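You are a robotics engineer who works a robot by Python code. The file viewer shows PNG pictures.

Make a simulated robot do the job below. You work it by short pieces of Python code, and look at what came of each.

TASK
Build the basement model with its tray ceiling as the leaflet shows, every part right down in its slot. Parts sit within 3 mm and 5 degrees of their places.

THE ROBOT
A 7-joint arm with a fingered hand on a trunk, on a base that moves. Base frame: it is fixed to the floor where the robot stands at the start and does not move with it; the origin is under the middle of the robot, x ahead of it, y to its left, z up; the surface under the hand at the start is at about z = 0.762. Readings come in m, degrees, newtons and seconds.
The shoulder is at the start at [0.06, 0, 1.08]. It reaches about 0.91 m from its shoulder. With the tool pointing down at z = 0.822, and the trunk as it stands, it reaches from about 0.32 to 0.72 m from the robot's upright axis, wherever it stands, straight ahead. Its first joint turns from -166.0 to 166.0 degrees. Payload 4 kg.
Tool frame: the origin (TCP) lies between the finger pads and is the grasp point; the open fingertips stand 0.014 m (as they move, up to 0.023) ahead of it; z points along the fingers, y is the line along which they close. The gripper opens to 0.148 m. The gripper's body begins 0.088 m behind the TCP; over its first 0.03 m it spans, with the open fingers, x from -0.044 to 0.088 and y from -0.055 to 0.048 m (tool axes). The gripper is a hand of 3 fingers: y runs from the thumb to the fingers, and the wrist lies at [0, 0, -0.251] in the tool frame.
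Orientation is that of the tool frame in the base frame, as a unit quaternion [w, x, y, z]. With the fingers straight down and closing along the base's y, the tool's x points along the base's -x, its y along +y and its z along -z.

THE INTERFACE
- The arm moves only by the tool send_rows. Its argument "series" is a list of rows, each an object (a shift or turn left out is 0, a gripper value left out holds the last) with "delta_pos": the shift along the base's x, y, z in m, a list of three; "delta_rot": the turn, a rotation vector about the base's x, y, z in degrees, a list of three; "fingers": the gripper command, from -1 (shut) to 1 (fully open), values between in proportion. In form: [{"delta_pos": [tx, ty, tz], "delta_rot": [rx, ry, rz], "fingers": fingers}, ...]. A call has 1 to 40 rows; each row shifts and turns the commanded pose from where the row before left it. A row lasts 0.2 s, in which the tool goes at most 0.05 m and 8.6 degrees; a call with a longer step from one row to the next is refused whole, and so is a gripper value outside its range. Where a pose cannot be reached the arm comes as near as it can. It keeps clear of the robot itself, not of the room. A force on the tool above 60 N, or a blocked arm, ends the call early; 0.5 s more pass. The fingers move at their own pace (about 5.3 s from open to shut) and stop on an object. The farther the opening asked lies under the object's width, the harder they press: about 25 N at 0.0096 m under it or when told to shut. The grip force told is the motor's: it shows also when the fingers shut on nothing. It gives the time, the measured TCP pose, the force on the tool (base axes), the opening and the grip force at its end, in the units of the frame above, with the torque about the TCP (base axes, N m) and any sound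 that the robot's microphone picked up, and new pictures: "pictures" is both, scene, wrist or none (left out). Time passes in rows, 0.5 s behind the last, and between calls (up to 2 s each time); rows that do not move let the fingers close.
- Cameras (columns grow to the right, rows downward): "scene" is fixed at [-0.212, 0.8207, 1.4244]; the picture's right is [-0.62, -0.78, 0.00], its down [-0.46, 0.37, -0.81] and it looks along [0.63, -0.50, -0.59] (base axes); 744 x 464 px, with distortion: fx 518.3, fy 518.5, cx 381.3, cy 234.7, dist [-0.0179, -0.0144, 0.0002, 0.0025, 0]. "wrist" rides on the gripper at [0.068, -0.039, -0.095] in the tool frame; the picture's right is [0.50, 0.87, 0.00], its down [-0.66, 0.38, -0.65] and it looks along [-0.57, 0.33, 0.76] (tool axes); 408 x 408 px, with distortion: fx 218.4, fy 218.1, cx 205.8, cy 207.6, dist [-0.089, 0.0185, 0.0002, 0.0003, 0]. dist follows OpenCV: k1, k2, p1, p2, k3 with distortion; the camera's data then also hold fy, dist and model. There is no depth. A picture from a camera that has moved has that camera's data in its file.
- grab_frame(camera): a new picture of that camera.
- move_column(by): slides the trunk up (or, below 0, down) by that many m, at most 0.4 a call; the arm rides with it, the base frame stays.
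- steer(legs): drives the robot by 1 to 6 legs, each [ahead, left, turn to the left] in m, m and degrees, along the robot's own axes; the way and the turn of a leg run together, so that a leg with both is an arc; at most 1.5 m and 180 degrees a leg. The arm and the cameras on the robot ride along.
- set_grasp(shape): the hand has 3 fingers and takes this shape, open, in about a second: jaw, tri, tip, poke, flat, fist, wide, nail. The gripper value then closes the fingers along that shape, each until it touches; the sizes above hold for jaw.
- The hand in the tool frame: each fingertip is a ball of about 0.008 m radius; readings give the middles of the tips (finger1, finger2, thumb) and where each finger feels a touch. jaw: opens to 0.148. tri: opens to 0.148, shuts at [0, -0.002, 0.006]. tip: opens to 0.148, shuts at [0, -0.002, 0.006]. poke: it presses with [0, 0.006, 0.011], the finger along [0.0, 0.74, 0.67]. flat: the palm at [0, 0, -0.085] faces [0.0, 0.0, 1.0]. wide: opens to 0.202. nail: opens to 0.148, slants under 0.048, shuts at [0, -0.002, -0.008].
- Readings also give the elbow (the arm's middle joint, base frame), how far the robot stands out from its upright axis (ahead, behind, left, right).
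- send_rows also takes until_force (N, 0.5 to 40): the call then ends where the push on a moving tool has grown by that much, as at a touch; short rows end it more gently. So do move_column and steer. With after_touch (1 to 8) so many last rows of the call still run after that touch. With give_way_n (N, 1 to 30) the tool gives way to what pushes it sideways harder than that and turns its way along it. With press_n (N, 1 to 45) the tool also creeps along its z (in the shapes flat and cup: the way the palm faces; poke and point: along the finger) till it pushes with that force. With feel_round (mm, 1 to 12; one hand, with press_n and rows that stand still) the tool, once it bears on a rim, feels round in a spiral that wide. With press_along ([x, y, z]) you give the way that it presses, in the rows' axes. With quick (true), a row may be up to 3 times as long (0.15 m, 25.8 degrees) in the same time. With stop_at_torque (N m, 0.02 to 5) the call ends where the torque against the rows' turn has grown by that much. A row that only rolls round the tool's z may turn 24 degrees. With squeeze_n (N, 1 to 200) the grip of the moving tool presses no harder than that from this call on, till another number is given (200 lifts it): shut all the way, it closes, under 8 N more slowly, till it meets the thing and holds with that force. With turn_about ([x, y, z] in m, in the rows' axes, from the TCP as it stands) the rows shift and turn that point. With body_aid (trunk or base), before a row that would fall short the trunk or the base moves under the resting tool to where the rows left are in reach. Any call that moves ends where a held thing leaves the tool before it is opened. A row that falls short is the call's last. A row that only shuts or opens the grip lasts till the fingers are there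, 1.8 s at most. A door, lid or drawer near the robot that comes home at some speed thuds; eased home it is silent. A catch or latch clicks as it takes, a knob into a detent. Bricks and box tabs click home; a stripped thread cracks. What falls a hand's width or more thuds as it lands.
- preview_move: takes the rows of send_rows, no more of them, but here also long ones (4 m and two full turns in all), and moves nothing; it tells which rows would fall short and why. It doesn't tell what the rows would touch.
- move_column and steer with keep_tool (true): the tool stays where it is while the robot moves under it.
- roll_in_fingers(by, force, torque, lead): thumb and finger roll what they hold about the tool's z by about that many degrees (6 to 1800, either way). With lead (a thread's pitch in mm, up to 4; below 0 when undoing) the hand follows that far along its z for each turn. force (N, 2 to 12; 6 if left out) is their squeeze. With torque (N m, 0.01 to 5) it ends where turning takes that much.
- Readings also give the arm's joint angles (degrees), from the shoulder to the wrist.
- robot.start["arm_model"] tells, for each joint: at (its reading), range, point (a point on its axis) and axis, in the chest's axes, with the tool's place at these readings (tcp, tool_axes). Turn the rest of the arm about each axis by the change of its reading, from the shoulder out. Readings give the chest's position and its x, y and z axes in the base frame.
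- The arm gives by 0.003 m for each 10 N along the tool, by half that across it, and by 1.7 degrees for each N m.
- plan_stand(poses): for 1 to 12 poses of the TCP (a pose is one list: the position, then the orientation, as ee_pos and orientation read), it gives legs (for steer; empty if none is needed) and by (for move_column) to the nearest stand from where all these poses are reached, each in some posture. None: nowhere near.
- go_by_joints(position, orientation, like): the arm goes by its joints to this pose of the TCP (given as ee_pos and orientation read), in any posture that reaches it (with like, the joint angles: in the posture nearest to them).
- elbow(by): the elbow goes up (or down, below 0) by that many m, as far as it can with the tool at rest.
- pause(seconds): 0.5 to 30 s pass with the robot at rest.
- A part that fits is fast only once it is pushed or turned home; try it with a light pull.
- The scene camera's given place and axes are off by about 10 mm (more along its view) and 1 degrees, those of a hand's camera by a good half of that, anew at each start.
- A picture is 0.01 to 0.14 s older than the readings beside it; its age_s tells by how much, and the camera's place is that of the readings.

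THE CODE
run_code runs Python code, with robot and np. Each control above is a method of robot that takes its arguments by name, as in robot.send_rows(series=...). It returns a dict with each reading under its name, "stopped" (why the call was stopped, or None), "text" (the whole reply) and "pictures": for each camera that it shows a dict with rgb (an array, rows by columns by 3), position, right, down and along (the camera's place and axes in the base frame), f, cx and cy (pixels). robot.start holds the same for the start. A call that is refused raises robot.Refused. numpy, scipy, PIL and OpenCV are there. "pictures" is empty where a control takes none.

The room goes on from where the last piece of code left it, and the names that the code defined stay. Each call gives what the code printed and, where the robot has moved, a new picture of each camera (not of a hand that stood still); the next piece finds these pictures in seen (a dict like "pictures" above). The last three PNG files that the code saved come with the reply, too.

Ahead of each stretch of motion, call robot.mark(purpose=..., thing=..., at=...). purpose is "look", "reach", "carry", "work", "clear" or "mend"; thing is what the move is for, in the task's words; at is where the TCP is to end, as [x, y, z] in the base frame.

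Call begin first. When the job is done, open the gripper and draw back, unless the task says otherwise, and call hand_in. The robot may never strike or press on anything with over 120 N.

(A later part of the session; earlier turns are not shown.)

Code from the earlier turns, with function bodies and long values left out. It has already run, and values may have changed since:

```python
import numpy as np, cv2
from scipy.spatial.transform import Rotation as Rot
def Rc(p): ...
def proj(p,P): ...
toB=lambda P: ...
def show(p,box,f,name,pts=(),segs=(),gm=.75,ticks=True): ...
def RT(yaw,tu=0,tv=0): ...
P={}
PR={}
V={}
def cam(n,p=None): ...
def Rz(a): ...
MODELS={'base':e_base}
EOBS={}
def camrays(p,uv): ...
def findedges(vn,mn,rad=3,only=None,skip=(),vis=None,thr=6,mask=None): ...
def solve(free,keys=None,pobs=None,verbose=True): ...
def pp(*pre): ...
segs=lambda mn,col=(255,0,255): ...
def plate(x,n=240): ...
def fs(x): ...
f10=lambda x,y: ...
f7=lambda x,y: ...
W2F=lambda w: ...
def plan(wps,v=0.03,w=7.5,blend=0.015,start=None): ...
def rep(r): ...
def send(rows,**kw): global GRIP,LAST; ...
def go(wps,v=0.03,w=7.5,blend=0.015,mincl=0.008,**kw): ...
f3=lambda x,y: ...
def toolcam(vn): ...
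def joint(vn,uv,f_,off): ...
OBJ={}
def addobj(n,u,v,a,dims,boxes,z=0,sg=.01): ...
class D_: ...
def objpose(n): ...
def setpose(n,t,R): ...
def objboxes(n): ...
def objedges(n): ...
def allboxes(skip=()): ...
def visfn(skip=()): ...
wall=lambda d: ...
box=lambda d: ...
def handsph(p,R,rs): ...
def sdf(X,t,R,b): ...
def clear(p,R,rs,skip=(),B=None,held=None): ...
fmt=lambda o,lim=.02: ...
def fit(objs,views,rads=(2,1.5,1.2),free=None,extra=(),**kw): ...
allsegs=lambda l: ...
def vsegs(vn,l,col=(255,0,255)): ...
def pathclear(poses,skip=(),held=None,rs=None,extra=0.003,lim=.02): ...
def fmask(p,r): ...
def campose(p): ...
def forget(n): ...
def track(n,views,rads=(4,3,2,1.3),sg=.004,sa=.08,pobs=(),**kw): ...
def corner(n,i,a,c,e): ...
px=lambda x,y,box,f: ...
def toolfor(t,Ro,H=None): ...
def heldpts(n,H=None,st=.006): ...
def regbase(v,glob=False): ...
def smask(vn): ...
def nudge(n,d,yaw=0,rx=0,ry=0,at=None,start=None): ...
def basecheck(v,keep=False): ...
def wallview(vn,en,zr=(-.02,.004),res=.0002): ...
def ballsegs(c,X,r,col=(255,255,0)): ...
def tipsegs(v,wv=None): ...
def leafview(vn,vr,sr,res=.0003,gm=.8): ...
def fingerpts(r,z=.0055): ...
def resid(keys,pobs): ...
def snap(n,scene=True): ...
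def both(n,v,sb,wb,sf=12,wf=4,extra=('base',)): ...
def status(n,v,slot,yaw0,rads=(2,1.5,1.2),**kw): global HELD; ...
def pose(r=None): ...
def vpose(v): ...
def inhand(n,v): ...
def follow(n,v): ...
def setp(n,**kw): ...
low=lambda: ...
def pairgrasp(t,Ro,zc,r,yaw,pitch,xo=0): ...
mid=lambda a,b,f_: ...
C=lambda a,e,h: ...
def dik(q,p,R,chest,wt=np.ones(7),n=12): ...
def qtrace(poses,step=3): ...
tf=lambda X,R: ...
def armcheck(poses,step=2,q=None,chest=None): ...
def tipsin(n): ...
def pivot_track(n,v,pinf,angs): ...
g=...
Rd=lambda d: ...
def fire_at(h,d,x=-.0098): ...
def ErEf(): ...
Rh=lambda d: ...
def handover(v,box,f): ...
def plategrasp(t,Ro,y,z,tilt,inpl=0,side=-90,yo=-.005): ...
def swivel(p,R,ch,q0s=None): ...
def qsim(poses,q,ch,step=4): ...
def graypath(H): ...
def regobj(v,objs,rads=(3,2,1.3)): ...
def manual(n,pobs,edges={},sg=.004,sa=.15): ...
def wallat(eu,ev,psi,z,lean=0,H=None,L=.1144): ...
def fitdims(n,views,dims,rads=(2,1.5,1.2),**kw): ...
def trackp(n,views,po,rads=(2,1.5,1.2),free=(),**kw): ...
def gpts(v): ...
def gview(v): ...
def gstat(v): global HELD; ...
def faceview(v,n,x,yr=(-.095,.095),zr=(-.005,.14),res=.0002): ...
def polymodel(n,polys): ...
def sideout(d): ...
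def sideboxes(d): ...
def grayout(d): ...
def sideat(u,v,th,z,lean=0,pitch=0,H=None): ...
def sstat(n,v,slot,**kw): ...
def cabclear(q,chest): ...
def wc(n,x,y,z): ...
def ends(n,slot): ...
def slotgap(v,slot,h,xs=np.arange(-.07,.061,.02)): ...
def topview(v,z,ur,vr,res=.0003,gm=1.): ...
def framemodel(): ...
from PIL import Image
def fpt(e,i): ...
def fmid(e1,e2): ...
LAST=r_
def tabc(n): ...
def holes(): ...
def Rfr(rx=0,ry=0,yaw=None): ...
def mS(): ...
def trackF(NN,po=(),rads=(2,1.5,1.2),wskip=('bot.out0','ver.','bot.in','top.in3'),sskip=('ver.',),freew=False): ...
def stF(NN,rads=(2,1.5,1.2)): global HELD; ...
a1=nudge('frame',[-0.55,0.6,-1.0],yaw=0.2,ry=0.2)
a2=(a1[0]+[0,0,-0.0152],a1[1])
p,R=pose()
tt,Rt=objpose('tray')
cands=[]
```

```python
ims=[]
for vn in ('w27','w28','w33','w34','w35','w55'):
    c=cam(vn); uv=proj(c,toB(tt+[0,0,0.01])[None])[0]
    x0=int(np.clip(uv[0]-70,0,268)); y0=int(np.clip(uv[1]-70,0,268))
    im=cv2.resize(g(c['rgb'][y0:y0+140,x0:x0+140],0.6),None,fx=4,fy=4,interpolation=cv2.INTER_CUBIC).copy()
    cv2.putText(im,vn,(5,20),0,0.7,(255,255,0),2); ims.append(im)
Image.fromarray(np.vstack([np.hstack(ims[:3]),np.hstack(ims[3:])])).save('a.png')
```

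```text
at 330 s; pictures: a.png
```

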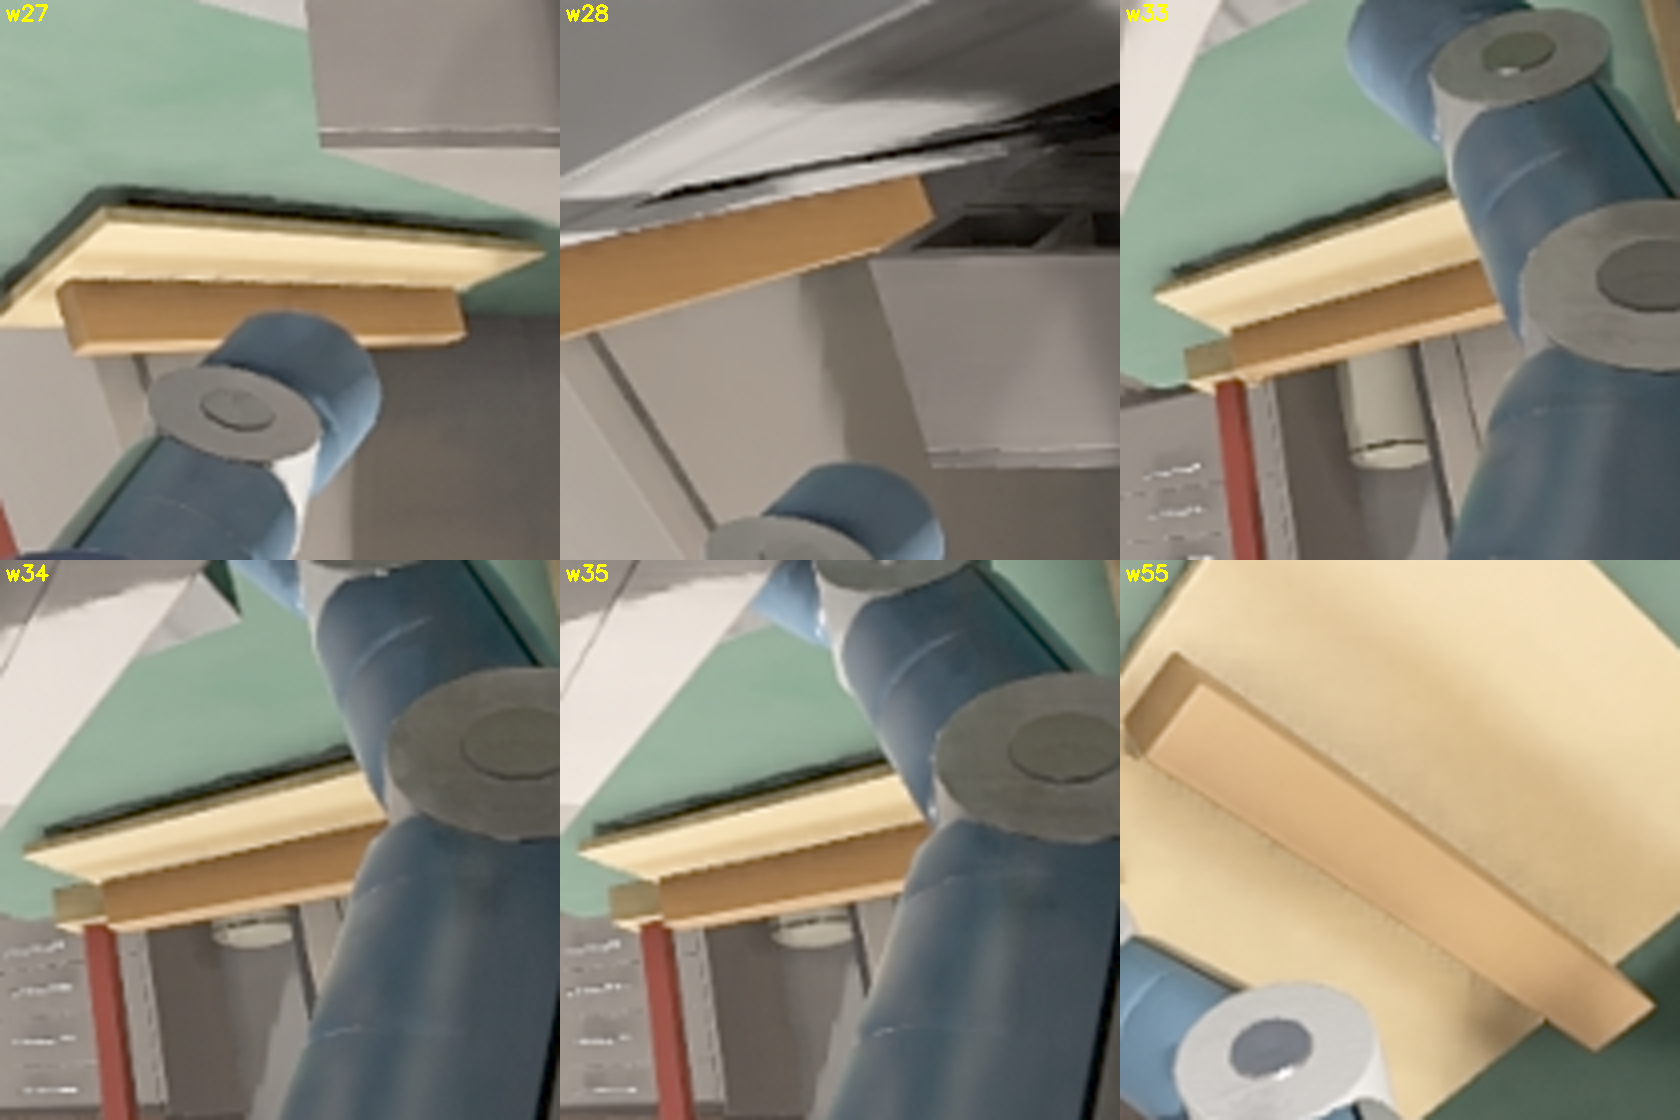

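```python
print(list(MODELS['tray']().keys()))
print({k:v for k,v in PR.items() if k.startswith('tray')})
Ps=dict(P)
forget('tray')
P['tray.t']=0.005
for k,s_ in dict(u=.003,v=.003,a=.05,x=.001,y=.001,h=.001,t=.001,bx=.001,by=.001,H=.001).items(): PR['tray.'+k]=(P['tray.'+k],s_)
vw=['w27','w33','w34','w54','w55','w64','w70','w81','w101']
others=tuple(n for n in OBJ if n not in ('tray',))
frv=[v_+'.'+k for v_ in vw for k in ('tx','ty','tz','rx','ry','rz')]
for r in (2,1.5,1.2):
    keys=[]; vf=visfn(others)
    for v_ in vw+['s90','s96']:
        findedges(v_,'tray',rad=r,vis=vf if v_[0]=='w' else visfn(('frame',))); keys.append((v_,'tray'))
    solve(['tray.'+k for k in ('u','v','a','x','y','h','t','bx','by','H')]+frv,keys=[k for k in keys if k[0]!='s90'],pobs=[])
pp('tray'); forget('tray')
ims=[]
for vn in ('w27','w55','w64'):
    c=cam(vn); uv=proj(c,toB(tt+[0,0,0.01])[None])[0]
    x0=int(np.clip(uv[0]-90,0,228)); y0=int(np.clip(uv[1]-90,0,228))
    show(c,(x0,y0,x0+180,y0+180),3,'b.png',segs=[(toB(np.array(a)),toB(np.array(b))) for a,b in MODELS['tray']().values()],gm=0.6); ims.append(np.array(Image.open('b.png')))
Image.fromarray(np.hstack(ims)).save('b.png')
```

```text
['0.x0y0', '0.z0x0', '0.z0y0', '0.x0y1', '0.z0x1', '0.z0y1', '0.x1y0', '0.z1x0', '0.z1y0', '0.x1y1', '0.z1x1', '0.z1y1', '1.x0y0', '1.z0x0', '1.z0y0', '1.x0y1', '1.z0x1', '1.z0y1', '1.x1y0', '1.z1x0', '1.z1y0', '1.x1y1', '1.z1x1', '1.z1y1']
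{'tray.u': (0.454, 0.01), 'tray.v': (-0.093, 0.01), 'tray.a': (0.026179938779914945, 0.15), 'tray.z': (0.0, 1e-06), 'tray.rx': (0.0, 1e-06), 'tray.ry': (0.0, 1e-06), 'tray.x': (0.148, 0.003), 'tray.y': (0.118, 0.003), 'tray.h': (np.float64(0.010098935043602462), 0.003), 'tray.t': (0.003, 0.002), 'tray.bx': (0.14, 0.003), 'tray.by': (0.016, 0.003), 'tray.H': (np.float64(0.030054904570837045), 0.005)}
n 910 median px 0.2110113234190713
n 905 median px 0.19540100366079838
n 877 median px 0.17469452851521713
tray.u 455.4±0.2; tray.v -93.4±0.3; tray.a 33.3±1.1; tray.z 0.0±0.0; tray.rx 0.0±0.0; tray.ry 0.0±0.0; tray.x 149.1±0.2; tray.y 119.8±0.2; tray.h 10.2±0.2; tray.t 4.1±0.1; tray.bx 139.2±0.2; tray.by 15.6±0.1; tray.H 29.8±0.2
at 330 s; pictures: b.png
```

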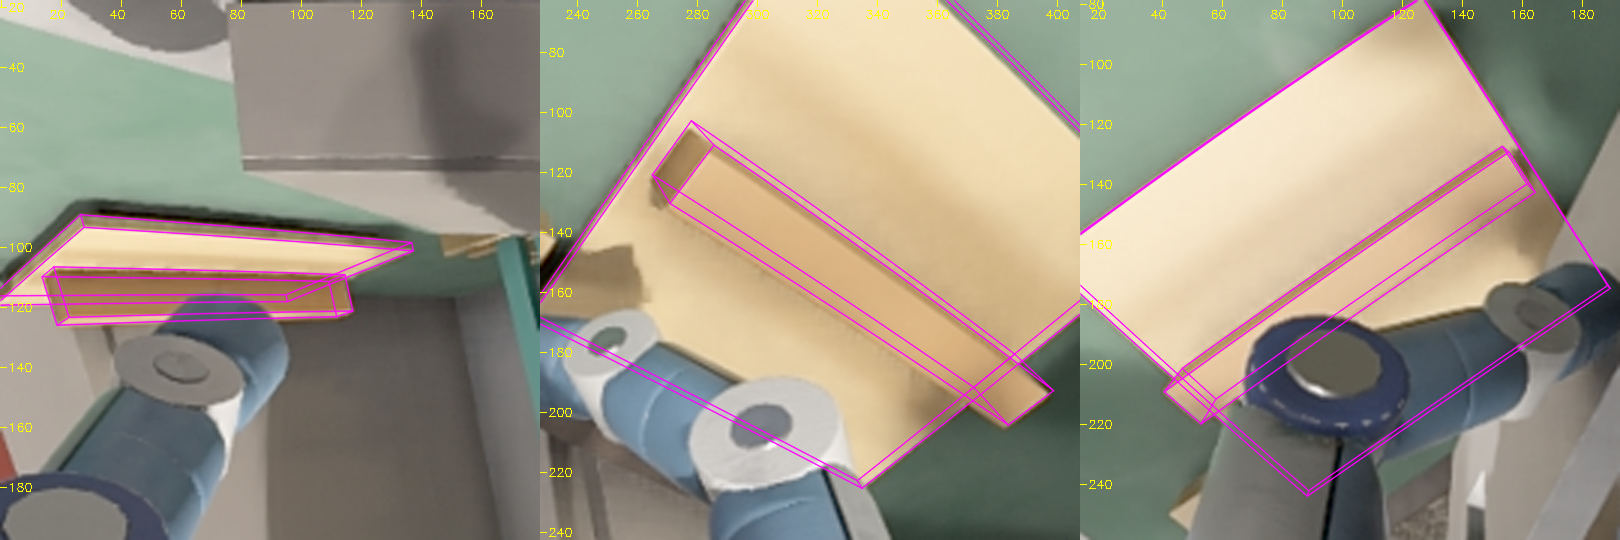

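```python
for k in ('x','y','h','t','bx','by','H'): PR['tray.'+k]=(P['tray.'+k],1e-6)
tt,Rt=objpose('tray'); yawT=np.degrees(P['tray.a'])
Rg=Rt@RT(0,0,-10)
pg=tt+Rt@np.array([0,0.0065,0.0273])
print(pg,Rg)
def tipsat(p_,R_,r,n):
    t_,Ro=objpose(n); tp=np.array([[r*np.cos(np.radians(a)),r*np.sin(np.radians(a)),.006] for a in (30,150,270)])
    return np.round((Ro.T@((p_+tp@R_.T)-t_).T).T*1000,1).tolist()
for r in (0.031,0.022,0.016): print(r,tipsat(pg,Rg,r,'tray'),fmt(clear(pg,Rg,[r]*3),0.05))
p,R=pose()
wps=[(p+[0,-0.002,0.026],R,0.076),(np.array([0.345,0.04,0.938]),RT(-62,0,-3),0.062),(pg+[-0.003,0.004,0.05],Rt@RT(-4,0,-10),0.046),(pg+[0,0,0.03],Rg,0.046)]
rows,poses=plan(wps,v=0.03,w=8,blend=0.012)
qtrace(poses,2)
for i,ps in enumerate(poses): print(i,np.round(ps[0],4),fmt(clear(ps[0],ps[1],[ps[2]/2+.008]*3),0.04))
print(robot.preview_move(series=rows)['text'])
# the carry that follows
Hh=(Rg.T@(tt-pg),Rg.T@Rt)
tF,RFm=objpose('frame')
RTr=RFm@Rz(np.pi/2); tTr=tF+[0,0,P['frame.h']-(P['tray.h']-P['tray.t'])]
pl_=toolfor(tTr,RTr,Hh); print(tTr,pl_)
c1=toolfor([0.44,-0.075,0.83],Rz(np.radians(8)),Hh); c2=toolfor([0.375,0.01,0.93],Rz(np.radians(50)),Hh); c3=toolfor([0.39,0.21,0.935],Rz(np.radians(88)),Hh); c4=toolfor(tTr+[0,0,0.016],RTr,Hh)
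rows2,poses2=plan([c1,c2,c3,c4],v=0.028,w=7,blend=0.03,start=(pg,Rg))
qtrace(poses+poses2,2)
```

```text
[ 0.4552 -0.0869  0.7988] [[-0.9994 -0.0328  0.0058]
 [-0.0333  0.9843 -0.1736]
 [ 0.     -0.1736 -0.9848]]
0.031 [[-26.8, 20.7, 18.7], [26.8, 20.7, 18.7], [0.0, -25.1, 26.8]] tray:f1 0.0 room:f1 10.2
0.022 [[-19.1, 16.3, 19.5], [19.1, 16.3, 19.5], [0.0, -16.2, 25.2]] tray:th -0.7 room:f1 11.0
0.016 [[-13.9, 13.3, 20.0], [13.9, 13.3, 20.0], [0.0, -10.3, 24.2]] tray:th -6.6 room:f1 11.5
1 [-43.  -6. -10. 104.  -2.  81.  25.] 0.0 elbow [ 0.03 -0.01  1.2 ] wrist [0.33 0.13 1.19] cab 30
3 [-41.  -7. -15. 105.  -3.  82.   4.] 0.0 elbow [ 0.03 -0.02  1.2 ] wrist [0.34 0.09 1.19] cab 24
5 [-39.  -6. -20. 106.  -5.  81. -18.] 0.0 elbow [ 0.03 -0.02  1.2 ] wrist [0.35 0.05 1.18] cab 21
7 [-37.  -1. -24. 105.  -6.  77. -39.] 0.0 elbow [ 0.06 -0.01  1.2 ] wrist [0.38 0.03 1.16] cab 30
9 [-34.   4. -27. 104.  -5.  73. -60.] 0.0 elbow [0.09 0.01 1.2 ] wrist [0.41 0.   1.14] cab 41
11 [-30.  10. -27. 102.  -5.  69. -80.] 0.0 elbow [0.12 0.01 1.19] wrist [ 0.43 -0.02  1.11] cab 53
13 [-26.  15. -27. 101.  -4.  64. -96.] 0.0 elbow [0.15 0.01 1.18] wrist [ 0.45 -0.04  1.09] cab 66
14 [-25.  16. -26. 101.  -3.  63. -99.] 0.0 elbow [0.15 0.01 1.18] wrist [ 0.45 -0.04  1.08] cab 71
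0 [0.3317 0.1343 0.931 ] frame:f1 4.9 teal:th 28.0 tv:f1 31.5 room:body 38.0
1 [0.3328 0.1254 0.9438] frame:f1 13.7 room:body 27.4 teal:f1 34.2
2 [0.336  0.103  0.9435] frame:f1 12.6 room:body 23.3 teal:f1 24.4 tv:f1 39.4
3 [0.3394 0.0794 0.9414] frame:f1 9.9 room:body 21.1 teal:f1 22.6
4 [0.3428 0.0558 0.9393] frame:f1 14.9 room:body 19.7 teal:f1 34.3
5 [0.3501 0.0352 0.9337] room:body 19.3 frame:f1 28.1
6 [0.3633 0.019  0.9228] room:body 23.8 frame:f1 36.5
7 [0.377  0.0033 0.9114] room:body 25.3
8 [ 0.3907 -0.0124  0.9   ] room:body 28.8
9 [ 0.4044 -0.0281  0.8886] room:body 36.8
10 [ 0.4181 -0.0438  0.8772] 
11 [ 0.4318 -0.0596  0.8658] 
12 [ 0.4453 -0.075   0.8539] 
13 [ 0.453  -0.0842  0.8391] tray:f2 24.4
14 [ 0.4552 -0.0869  0.8288] tray:f1 14.4
every row is in reach
fingertips at the last pose, as now bent (base frame): [[0.418, -0.009, 0.817], [0.498, 0.004, 0.818], [0.471, -0.07, 0.83]]
[0.3962 0.2288 0.9099] (array([0.3897, 0.2287, 0.9372]), array([[ 0.0112, -0.9847,  0.1736],
       [-0.9999, -0.011 ,  0.0019],
       [ 0.    , -0.1736, -0.9848]]))
1 [-43.  -6. -10. 104.  -2.  81.  25.] 0.0 elbow [ 0.03 -0.01  1.2 ] wrist [0.33 0.13 1.19] cab 30
3 [-41.  -7. -15. 105.  -3.  82.   4.] 0.0 elbow [ 0.03 -0.02  1.2 ] wrist [0.34 0.09 1.19] cab 24
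5 [-39.  -6. -20. 106.  -5.  81. -18.] 0.0 elbow [ 0.03 -0.02  1.2 ] wrist [0.35 0.05 1.18] cab 21
7 [-37.  -1. -24. 105.  -6.  77. -39.] 0.0 elbow [ 0.06 -0.01  1.2 ] wrist [0.38 0.03 1.16] cab 30
9 [-34.   4. -27. 104.  -5.  73. -60.] 0.0 elbow [0.09 0.01 1.2 ] wrist [0.41 0.   1.14] cab 41
11 [-30.  10. -27. 102.  -5.  69. -80.] 0.0 elbow [0.12 0.01 1.19] wrist [ 0.43 -0.02  1.11] cab 53
13 [-26.  15. -27. 101.  -4.  64. -96.] 0.0 elbow [0.15 0.01 1.18] wrist [ 0.45 -0.04  1.09] cab 66
15 [-25.  16. -26. 104.  -3.  59. -99.] 0.0 elbow [0.15 0.02 1.18] wrist [ 0.45 -0.04  1.06] cab 82
17 [ -27.   11.  -25.  104.   -6.   64. -102.] 0.0 elbow [0.12 0.01 1.19] wrist [ 0.43 -0.03  1.1 ] cab 67
19 [ -30.    4.  -23.  105.   -8.   68. -107.] 0.0 elbow [0.09 0.   1.2 ] wrist [ 0.41 -0.01  1.13] cab 47
21 [ -32.   -2.  -20.  106.  -10.   72. -115.] 0.0 elbow [ 0.05 -0.01  1.2 ] wrist [0.38 0.02 1.16] cab 32
23 [ -35.   -7.  -18.  106.  -11.   75. -123.] 0.0 elbow [ 0.03 -0.02  1.2 ] wrist [0.35 0.04 1.19] cab 17
25 [ -39.   -8.  -15.  104.  -10.   77. -128.] 0.0 elbow [ 0.02 -0.02  1.2 ] wrist [0.34 0.07 1.2 ] cab 17
27 [ -42.   -6.  -11.  102.   -9.   77. -132.] 0.0 elbow [ 0.04 -0.01  1.2 ] wrist [0.34 0.12 1.21] cab 17
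29 [ -45.   -2.   -9.   98.   -7.   77. -136.] 0.0 elbow [0.05 0.   1.2 ] wrist [0.34 0.16 1.21] cab 28
31 [ -48.    2.   -6.   93.   -6.   77. -141.] 0.0 elbow [0.07 0.02 1.2 ] wrist [0.34 0.2  1.21] cab 41
33 [ -49.    5.   -5.   91.   -5.   76. -144.] 0.0 elbow [0.08 0.04 1.2 ] wrist [0.35 0.23 1.2 ] cab 37
at 330 s; pictures: scene, wrist
```

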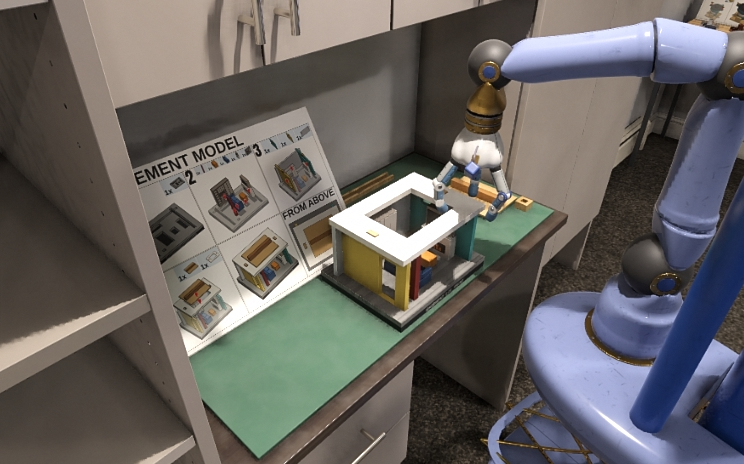

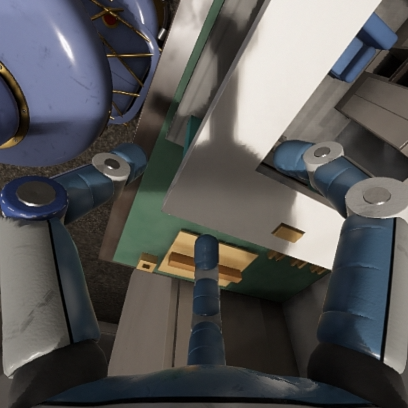

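```python
wps=[(p+[0,-0.002,0.027],R,0.076),(np.array([0.336,0.04,0.939]),RT(-62,0,-3),0.062),(pg+[-0.003,0.004,0.05],Rt@RT(-4,0,-10),0.046),(pg+[0,0,0.027],Rg,0.046)]
robot.mark(purpose='reach',thing='tray',at=toB(pg).tolist())
go(wps,v=0.03,w=8,blend=0.012)
snap('w102'); snap('s102')
forget('tray')
for r in (3,2,1.3):
    findedges('w102','tray',rad=r,vis=visfn())
    solve(['tray.u','tray.v','tray.a'],keys=[('w102','tray')],pobs=[])
pp('tray'); forget('tray'); tipsin('tray')
both(['tray'],'102',(310,130,550,335),(0,0,408,408),sf=4,wf=2,extra=('frame','yel','teal','gray','post'))
```

```text
rows 16 cabinet mm [41 28 26 25 33 43 54 68] min 26 ik err 0.0 q [-26.  16. -27. 102.  -3.  62. -99.]
t 333.9 stop: None | pos [454.8 -87.8 825.4] yaw 1.7 zaxis [ 0.0025 -0.1717 -0.9851] F [-0.7 -0.3 -0.9] T [ 0.01 -0.02  0.02] w 0.0471 grip 0.1
   tips [[27.3, 15.6, 5.9], [-25.9, 15.0, 5.5], [0.0, -32.9, 6.1]] q [-23.8, 15.7, -25.2, 101.8, -3.7, 62.4, -98.6] chest z 0.8655 cab 73
    ["joints allow a turn about the tool's z of: [330.0, -80.0]"]
n 114 median px 0.34109386860885976
n 101 median px 0.3687512406920678
n 97 median px 0.3236086406611617
tray.u 455.3±0.1; tray.v -93.5±0.1; tray.a 28.8±1.8; tray.z 0.0±0.0; tray.rx 0.0±0.0; tray.ry 0.0±0.0; tray.x 149.1±0.2; tray.y 119.8±0.2; tray.h 10.2±0.2; tray.t 4.1±0.1; tray.bx 139.2±0.2; tray.by 15.6±0.1; tray.H 29.8±0.2
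tips in part [[-26.8, 20.6, 45.4], [26.4, 20.3, 45.8], [0.7, -27.1, 53.5]]
at 334 s; pictures: scene, wrist, a.png
```

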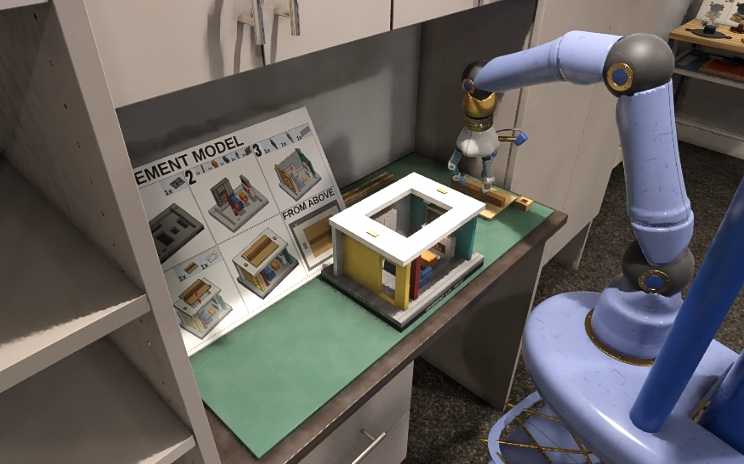

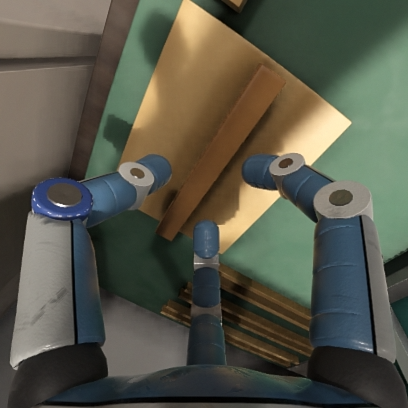

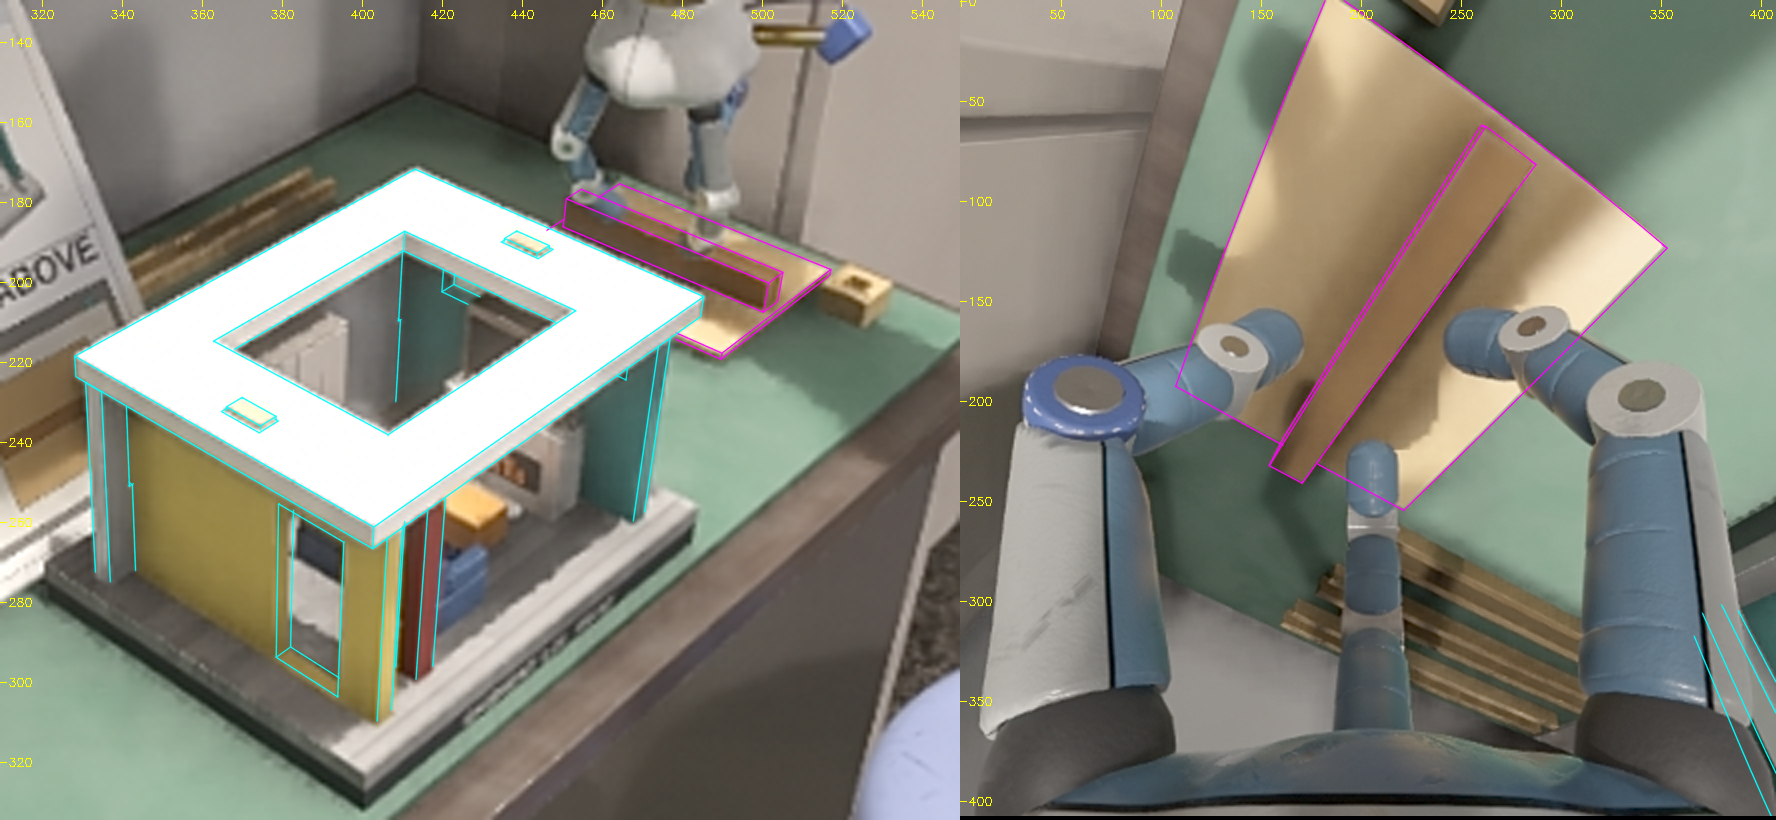

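```python
tt,Rt=objpose('tray'); Rg=Rt@RT(0,0,-10); pg=tt+Rt@np.array([0,0.0062,0.0279])
robot.mark(purpose='reach',thing='tray',at=toB(pg).tolist())
go([(pg,Rg)],v=0.005,until_force=3)
tipsin('tray')
tp=np.array(LAST['fingertips']); p,R=pose(); loc=(Rt.T@((p+tp@R.T)-tt).T).T
if loc[:2,2].max()<0.0215 and not LAST['stopped']:
    send([{'fingers':-1},{'fingers':-1}],squeeze_n=14)
snap('w103'); snap('s103')
track('tray',['w103','s103'],rads=(5,4,3,2,1.3))
HELD=inhand('tray','w103'); tipsin('tray')
both(['tray'],'103',(430,150,540,230),(0,0,408,408),sf=6,wf=2,extra=())
```

```text
rows 8 cabinet mm [73 77 80 83] min 73 ik err 0.0 q [-24.  17. -25. 104.  -3.  58. -98.]
t 336.3 stop: stopped in row 8: the force on the tool changed by as much as was asked; the commanded pose now lies on the row's line, as far along as the tool got | pos [454.  -87.6 801.2] yaw 1.7 zaxis [ 0.0045 -0.1718 -0.9851] F [-0.8  0.4 -0.6] T [-0.03 -0.05  0.01] w 0.0486 grip 0.1
   tips [[27.2, 16.2, 5.7], [-25.9, 15.0, 5.5], [0.0, -32.9, 6.1]] q [-25.7, 17.4, -27.6, 104.6, -2.2, 58.1, -99.3] chest z 0.8654 cab 85
    ["joints allow a turn about the tool's z of: [330.0, -80.0]", "stopped in row 8: the force on the tool changed by as much as was asked; the commanded pose now lies on the row's line, as far along as the tool got"]
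tips in part [[-27.4, 21.3, 21.2], [25.7, 20.3, 21.6], [-0.1, -27.0, 29.4]]
n 175 median px 0.17696472086874032
tray pos [455.9 -93.7 771.5] yaw,rx,ry [ 1.83 -0.04 -0.39] sd [0.08 0.07 0.12 0.09 0.16 0.12]
in hand [-0.8 -1.4 30.3]
tips in part [[-27.8, 21.6, 21.4], [25.3, 20.4, 21.5], [-0.6, -26.9, 29.3]]
at 336 s; pictures: scene, wrist, a.png
```

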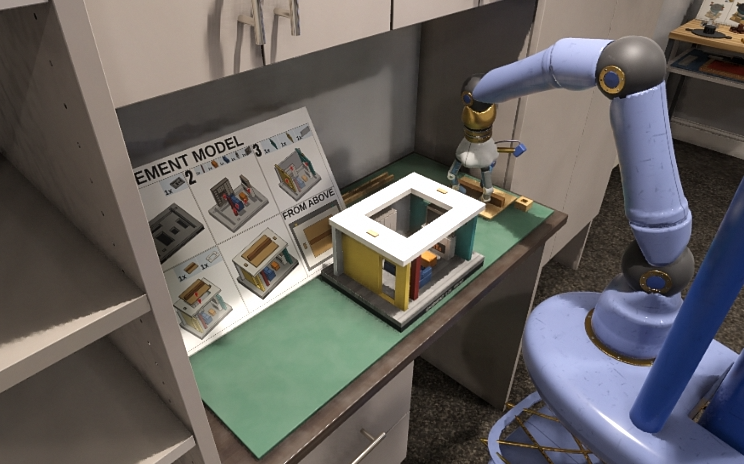

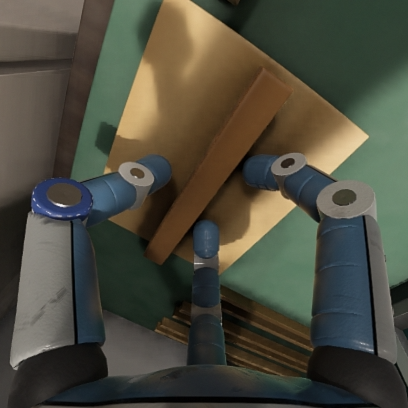

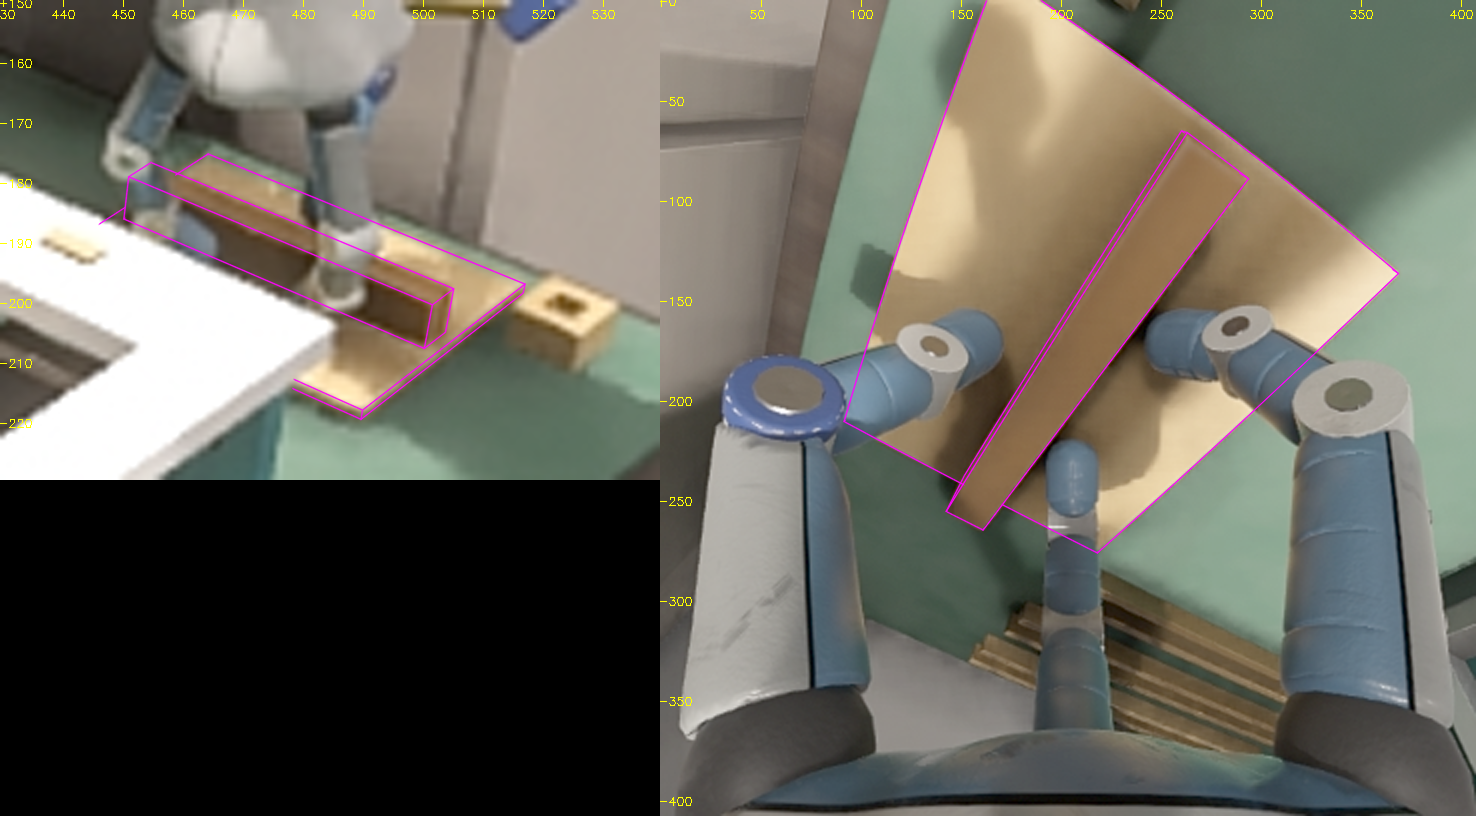

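```python
p,R=pose()
rows,_=plan([(p+[0.0008,0,-0.0016],R)],v=0.002)
for r_ in rows: r_['fingers']=-1
send(rows+[{'fingers':-1},{'fingers':-1}],squeeze_n=14)
snap('w104'); snap('s104')
track('tray',['w104','s104'],rads=(6,4,3,2,1.3))
HELD=inhand('tray','w104'); tipsin('tray')
both(['tray'],'104',(430,150,540,230),(0,0,408,408),sf=6,wf=2,extra=())
```

```text
t 339.7 stop: None | pos [454.  -88.4 800.3] yaw 1.7 zaxis [ 0.0046 -0.1699 -0.9855] F [0.2 1.2 2.1] T [ 0.1  -0.01  0.03] w 0.0143 grip 14.2
   tips [[6.0, 4.2, 5.3], [-5.1, 4.6, 5.5], [-0.1, -22.6, 5.6]] q [-25.5, 17.5, -27.6, 104.6, -2.0, 57.9, -99.5] chest z 0.8654 cab 85
    ['mean force: [0.24, -0.05, 2.12]', 'touch: [-, -, [0.0, -0.0178, 0.0055]]', "joints allow a turn about the tool's z of: [330.0, -80.0]"]
n 184 median px 0.14902920634471484
tray pos [456.1 -98.2 771.2] yaw,rx,ry [ 1.99 -0.72  0.26] sd [0.07 0.08 0.12 0.09 0.16 0.12]
in hand [-0.4 -5.8 29.9]
tips in part [[-6.5, 13.7, 22.7], [4.6, 14.1, 22.5], [-0.6, -12.8, 26.7]]
at 340 s; pictures: scene, wrist, a.png
```

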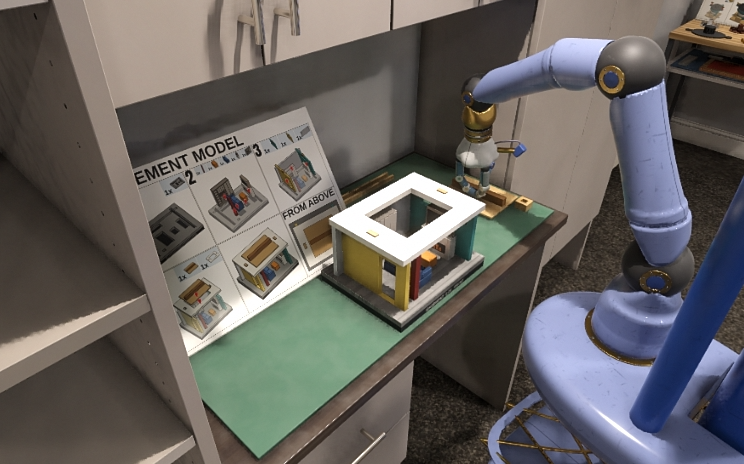

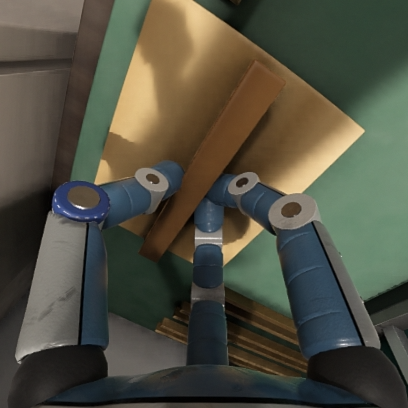

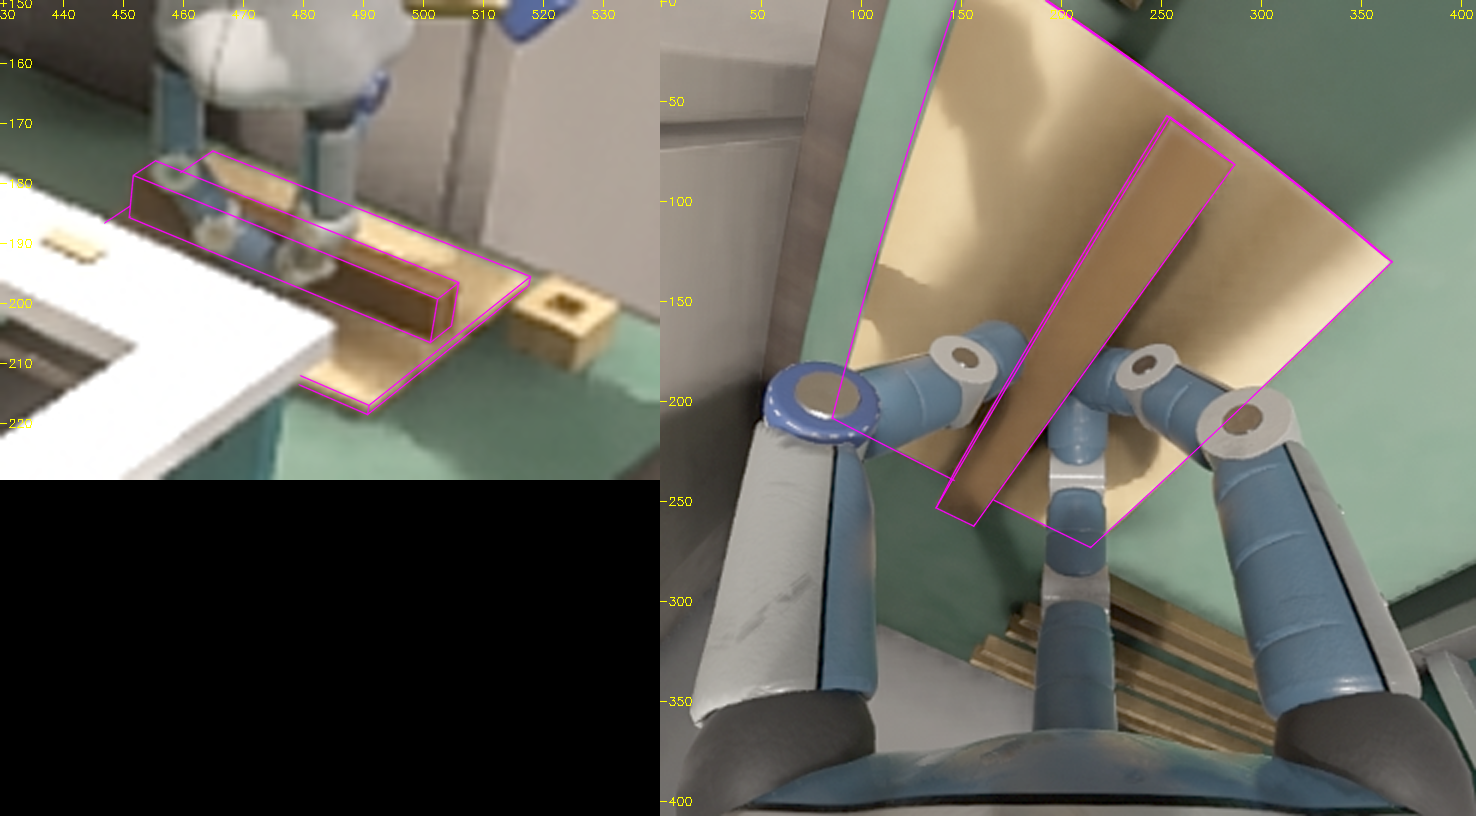

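```python
p,R=pose()
robot.mark(purpose='carry',thing='tray',at=toB(toolfor(tTr,RTr)[0]).tolist())
go([(p+[-0.004,0.006,0.032],R)],v=0.01)
snap('w105'); snap('s105'); follow('tray','w105')
track('tray',['w105','s105'],rads=(8,6,4,3,2,1.3))
H105=inhand('tray','w105'); tipsin('tray')
both(['tray'],'105',(430,135,540,225),(0,0,408,408),sf=6,wf=2,extra=())
```

```text
rows 6 cabinet mm [83 78 72] min 71 ik err 0.0 q [-27.  15. -28. 102.  -3.  63. -98.]
t 341.2 stop: None | pos [451.2 -82.3 830.1] yaw 1.7 zaxis [ 0.0045 -0.1718 -0.9851] F [ 1.1 -0.3 -1.1] T [-0.01  0.02  0.02] w 0.0143 grip 13.9
   tips [[6.0, 4.2, 5.3], [-5.1, 4.6, 5.5], [-0.1, -22.6, 5.6]] q [-26.6, 14.7, -27.4, 102.3, -3.6, 62.9, -98.0] chest z 0.8654 cab 72
    ['touch: [-, -, [0.0005, -0.0187, 0.0053]]', "joints allow a turn about the tool's z of: [330.0, -80.0]"]
n 180 median px 0.17178440245331922
tray pos [453.3 -91.9 802.4] yaw,rx,ry [ 2.18 -3.63 -0.19] sd [0.08 0.07 0.11 0.09 0.15 0.11]
in hand [-0.5 -5.9 29.7]
tips in part [[-6.3, 12.8, 23.1], [4.8, 13.1, 22.8], [-0.4, -13.9, 25.8]]
at 341 s; pictures: scene, wrist, a.png
```

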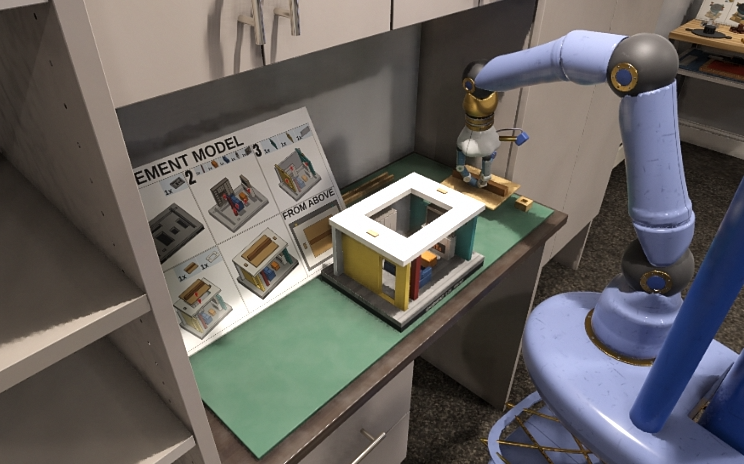

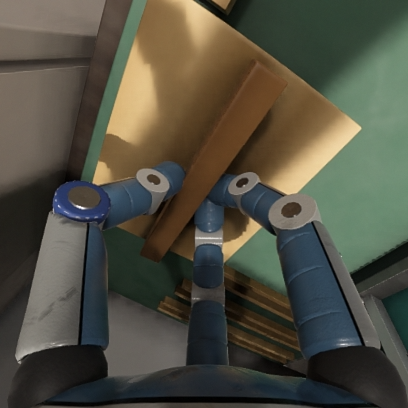

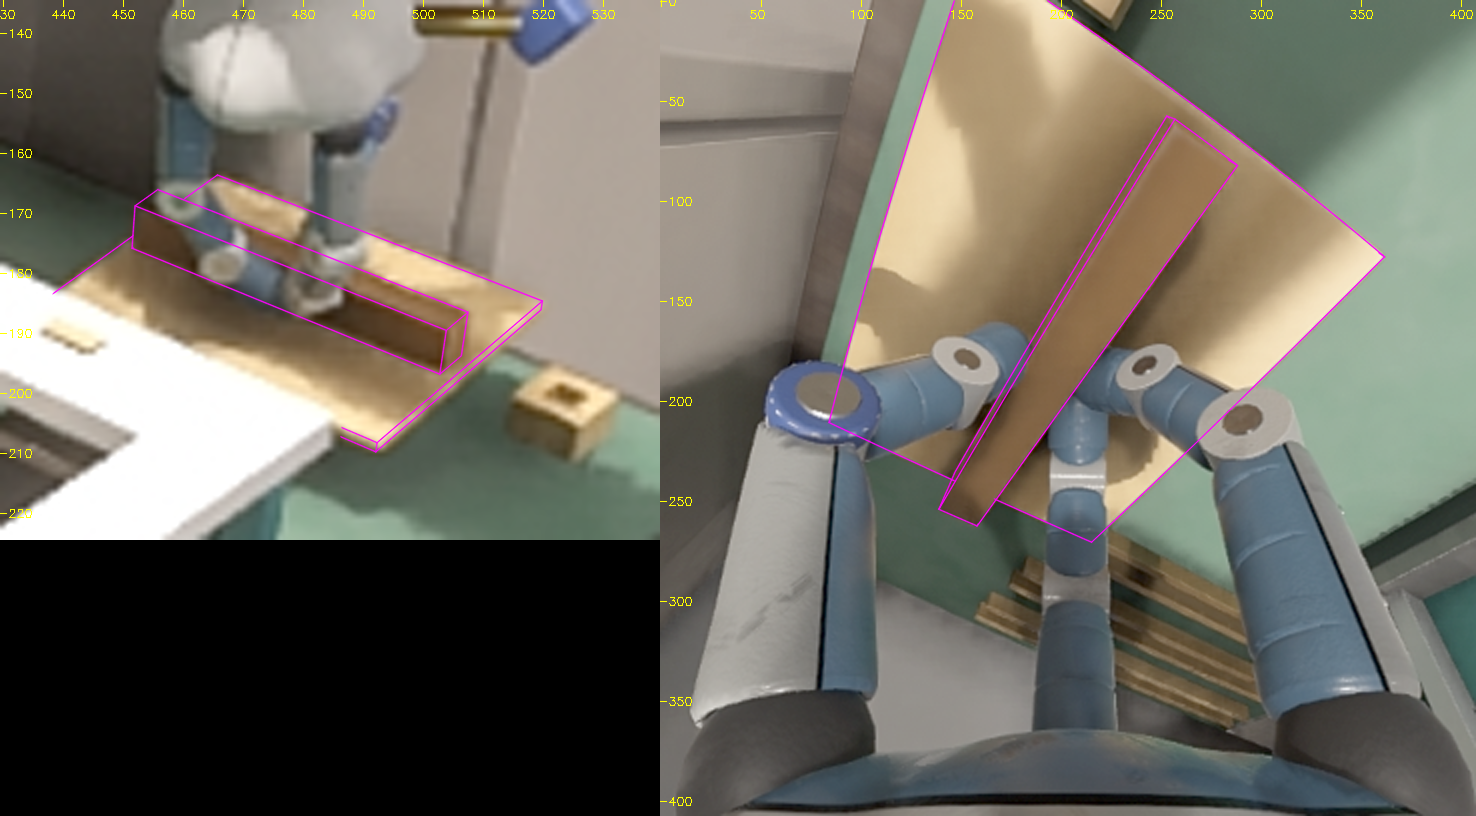

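```python
HELD=H105
# frame on the walls: height fixed, place from the scene camera
PR['frame.bl']=(0.0004,0.001); PR['frame.bh']=(0.0,0.001)
for k in ('u','v'): PR['frame.'+k]=(P['frame.'+k],0.004)
for r in (1.5,1.2):
    keys=[]
    for v_ in ('s102','s103','s104'): findedges(v_,'frameS',rad=r,skip=('ver.','top.h'),vis=visfn()); keys.append((v_,'frameS'))
    solve(['frame.u','frame.v','frame.a','frame.bl','frame.bh'],keys=keys,pobs=[])
for k in keys: EOBS.pop(k)
pp('frame')
tF,RFm=objpose('frame')
RTr=RFm@Rz(np.pi/2); tTr=tF+[0,0,P['frame.h']-(P['tray.h']-P['tray.t'])]
Rtip=Rot.from_rotvec(np.radians([-3.6,0,0])).as_matrix(); Rtip2=Rot.from_rotvec(np.radians([-2,0,0])).as_matrix()
c1=toolfor([0.425,-0.07,0.85],Rz(np.radians(14))@Rtip); c2=toolfor([0.358,-0.005,0.932],Rz(np.radians(50))@Rtip); c3=toolfor([0.37,0.15,0.934],Rz(np.radians(80))@Rtip); c4=toolfor(tTr+[-0.002,0,0.017],RTr@Rtip2)
wps=[c1,c2,c3,c4]
rows,poses=plan(wps,v=0.026,w=7,blend=0.03)
qtrace(poses,2)
hp=heldpts('tray')
for i,ps in enumerate(poses): print(i,np.round(ps[0],4),fmt(clear(ps[0],ps[1],[.008,.008,.023],skip=('tray',),held=hp),0.04))
print(objboxes('tray'))
```

```text
n 411 median px 0.07445753009846923
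n 408 median px 0.07503364701889861
frame.u 396.6±0.1; frame.v 228.2±0.1; frame.a 9.5±1.4; frame.z 133.7±0.3; frame.rx 0.0±1.3; frame.ry 0.0±2.0; frame.x 170.4±0.3; frame.y 230.2±0.3; frame.h 10.8±0.4; frame.ox 100.1±0.2; frame.oy 130.1±0.2; frame.hx 21.7±0.4; frame.hy 11.5±0.3; frame.hc 95.0±0.2; frame.bl 0.8±0.1; frame.bh -0.1±0.1
1 [ -28.   10.  -26.  103.   -6.   65. -101.] 0.0 elbow [0.12 0.01 1.19] wrist [ 0.43 -0.03  1.1 ] cab 63
3 [ -31.    3.  -24.  106.   -9.   69. -107.] 0.0 elbow [ 0.08 -0.    1.2 ] wrist [ 0.4  -0.01  1.14] cab 46
5 [ -33.   -5.  -22.  107.  -11.   73. -115.] 0.0 elbow [ 0.04 -0.01  1.2 ] wrist [0.36 0.01 1.17] cab 32
7 [ -36.  -10.  -19.  108.  -12.   76. -122.] 0.0 elbow [ 0.01 -0.03  1.2 ] wrist [0.33 0.03 1.19] cab 27
9 [ -40.  -12.  -16.  107.  -11.   78. -128.] 0.0 elbow [ 0.01 -0.03  1.2 ] wrist [0.32 0.06 1.21] cab 33
11 [ -43.  -10.  -13.  105.  -10.   78. -131.] 0.0 elbow [ 0.02 -0.03  1.2 ] wrist [0.32 0.1  1.21] cab 34
13 [ -47.   -7.  -10.  102.   -8.   77. -135.] 0.0 elbow [ 0.03 -0.01  1.2 ] wrist [0.32 0.14 1.21] cab 36
15 [ -49.   -2.   -9.   97.   -7.   77. -139.] 0.0 elbow [0.05 0.01 1.2 ] wrist [0.33 0.18 1.21] cab 49
17 [ -50.    4.   -7.   91.   -5.   78. -143.] 0.0 elbow [0.08 0.03 1.2 ] wrist [0.34 0.22 1.2 ] cab 38
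18 [ -51.    6.   -7.   90.   -4.   78. -144.] 0.0 elbow [0.08 0.04 1.2 ] wrist [0.35 0.23 1.2 ] cab 35
0 [ 0.4475 -0.0775  0.8383] hold:held 29.1
1 [ 0.4376 -0.0703  0.8533] 
2 [ 0.4251 -0.0609  0.8714] 
3 [ 0.4122 -0.0508  0.8882] 
4 [ 0.3991 -0.04    0.9038] room:body 33.1
5 [ 0.386  -0.0289  0.9189] room:body 30.9
6 [ 0.3733 -0.0172  0.9333] room:body 24.4
7 [ 0.3624 -0.0039  0.946 ] room:body 24.4 frame:held 29.5
8 [0.3554 0.0128 0.9548] frame:held 16.8 room:body 27.6 teal:held 36.4
9 [0.3529 0.0335 0.9592] frame:held 17.2 teal:held 29.2 room:body 30.0
10 [0.3532 0.0568 0.9607] frame:held 18.8 teal:held 20.2 room:body 31.0
11 [0.3546 0.0809 0.9612] frame:held 19.3 teal:held 20.8 room:body 31.1
12 [0.3564 0.1052 0.9615] frame:held 19.6 teal:held 21.8 room:body 30.7
13 [0.3588 0.1294 0.9615] frame:held 19.7 teal:held 22.2 room:body 32.4
14 [0.3626 0.1533 0.961 ] frame:held 19.2 teal:held 21.7 room:body 37.9
15 [0.3683 0.1768 0.9597] frame:held 18.2 teal:held 20.0
16 [0.3754 0.2    0.9578] frame:held 16.8 teal:held 17.7 post:held 30.7 gray:held 37.3
17 [0.3814 0.2185 0.9562] frame:held 15.5 teal:held 16.7 post:held 28.8 yel:held 29.4 gray:held 34.3 room:body 34.8
18 [0.3844 0.2278 0.9554] frame:held 14.9 teal:held 20.9 yel:held 21.5 post:held 28.2 room:body 31.1 gray:held 32.8
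[[-0.0746  0.0746 -0.0599  0.0599  0.0061  0.0102]
 [-0.0696  0.0696 -0.0078  0.0078  0.0102  0.0298]]
at 341 s; pictures: none, as the robot has not moved
```

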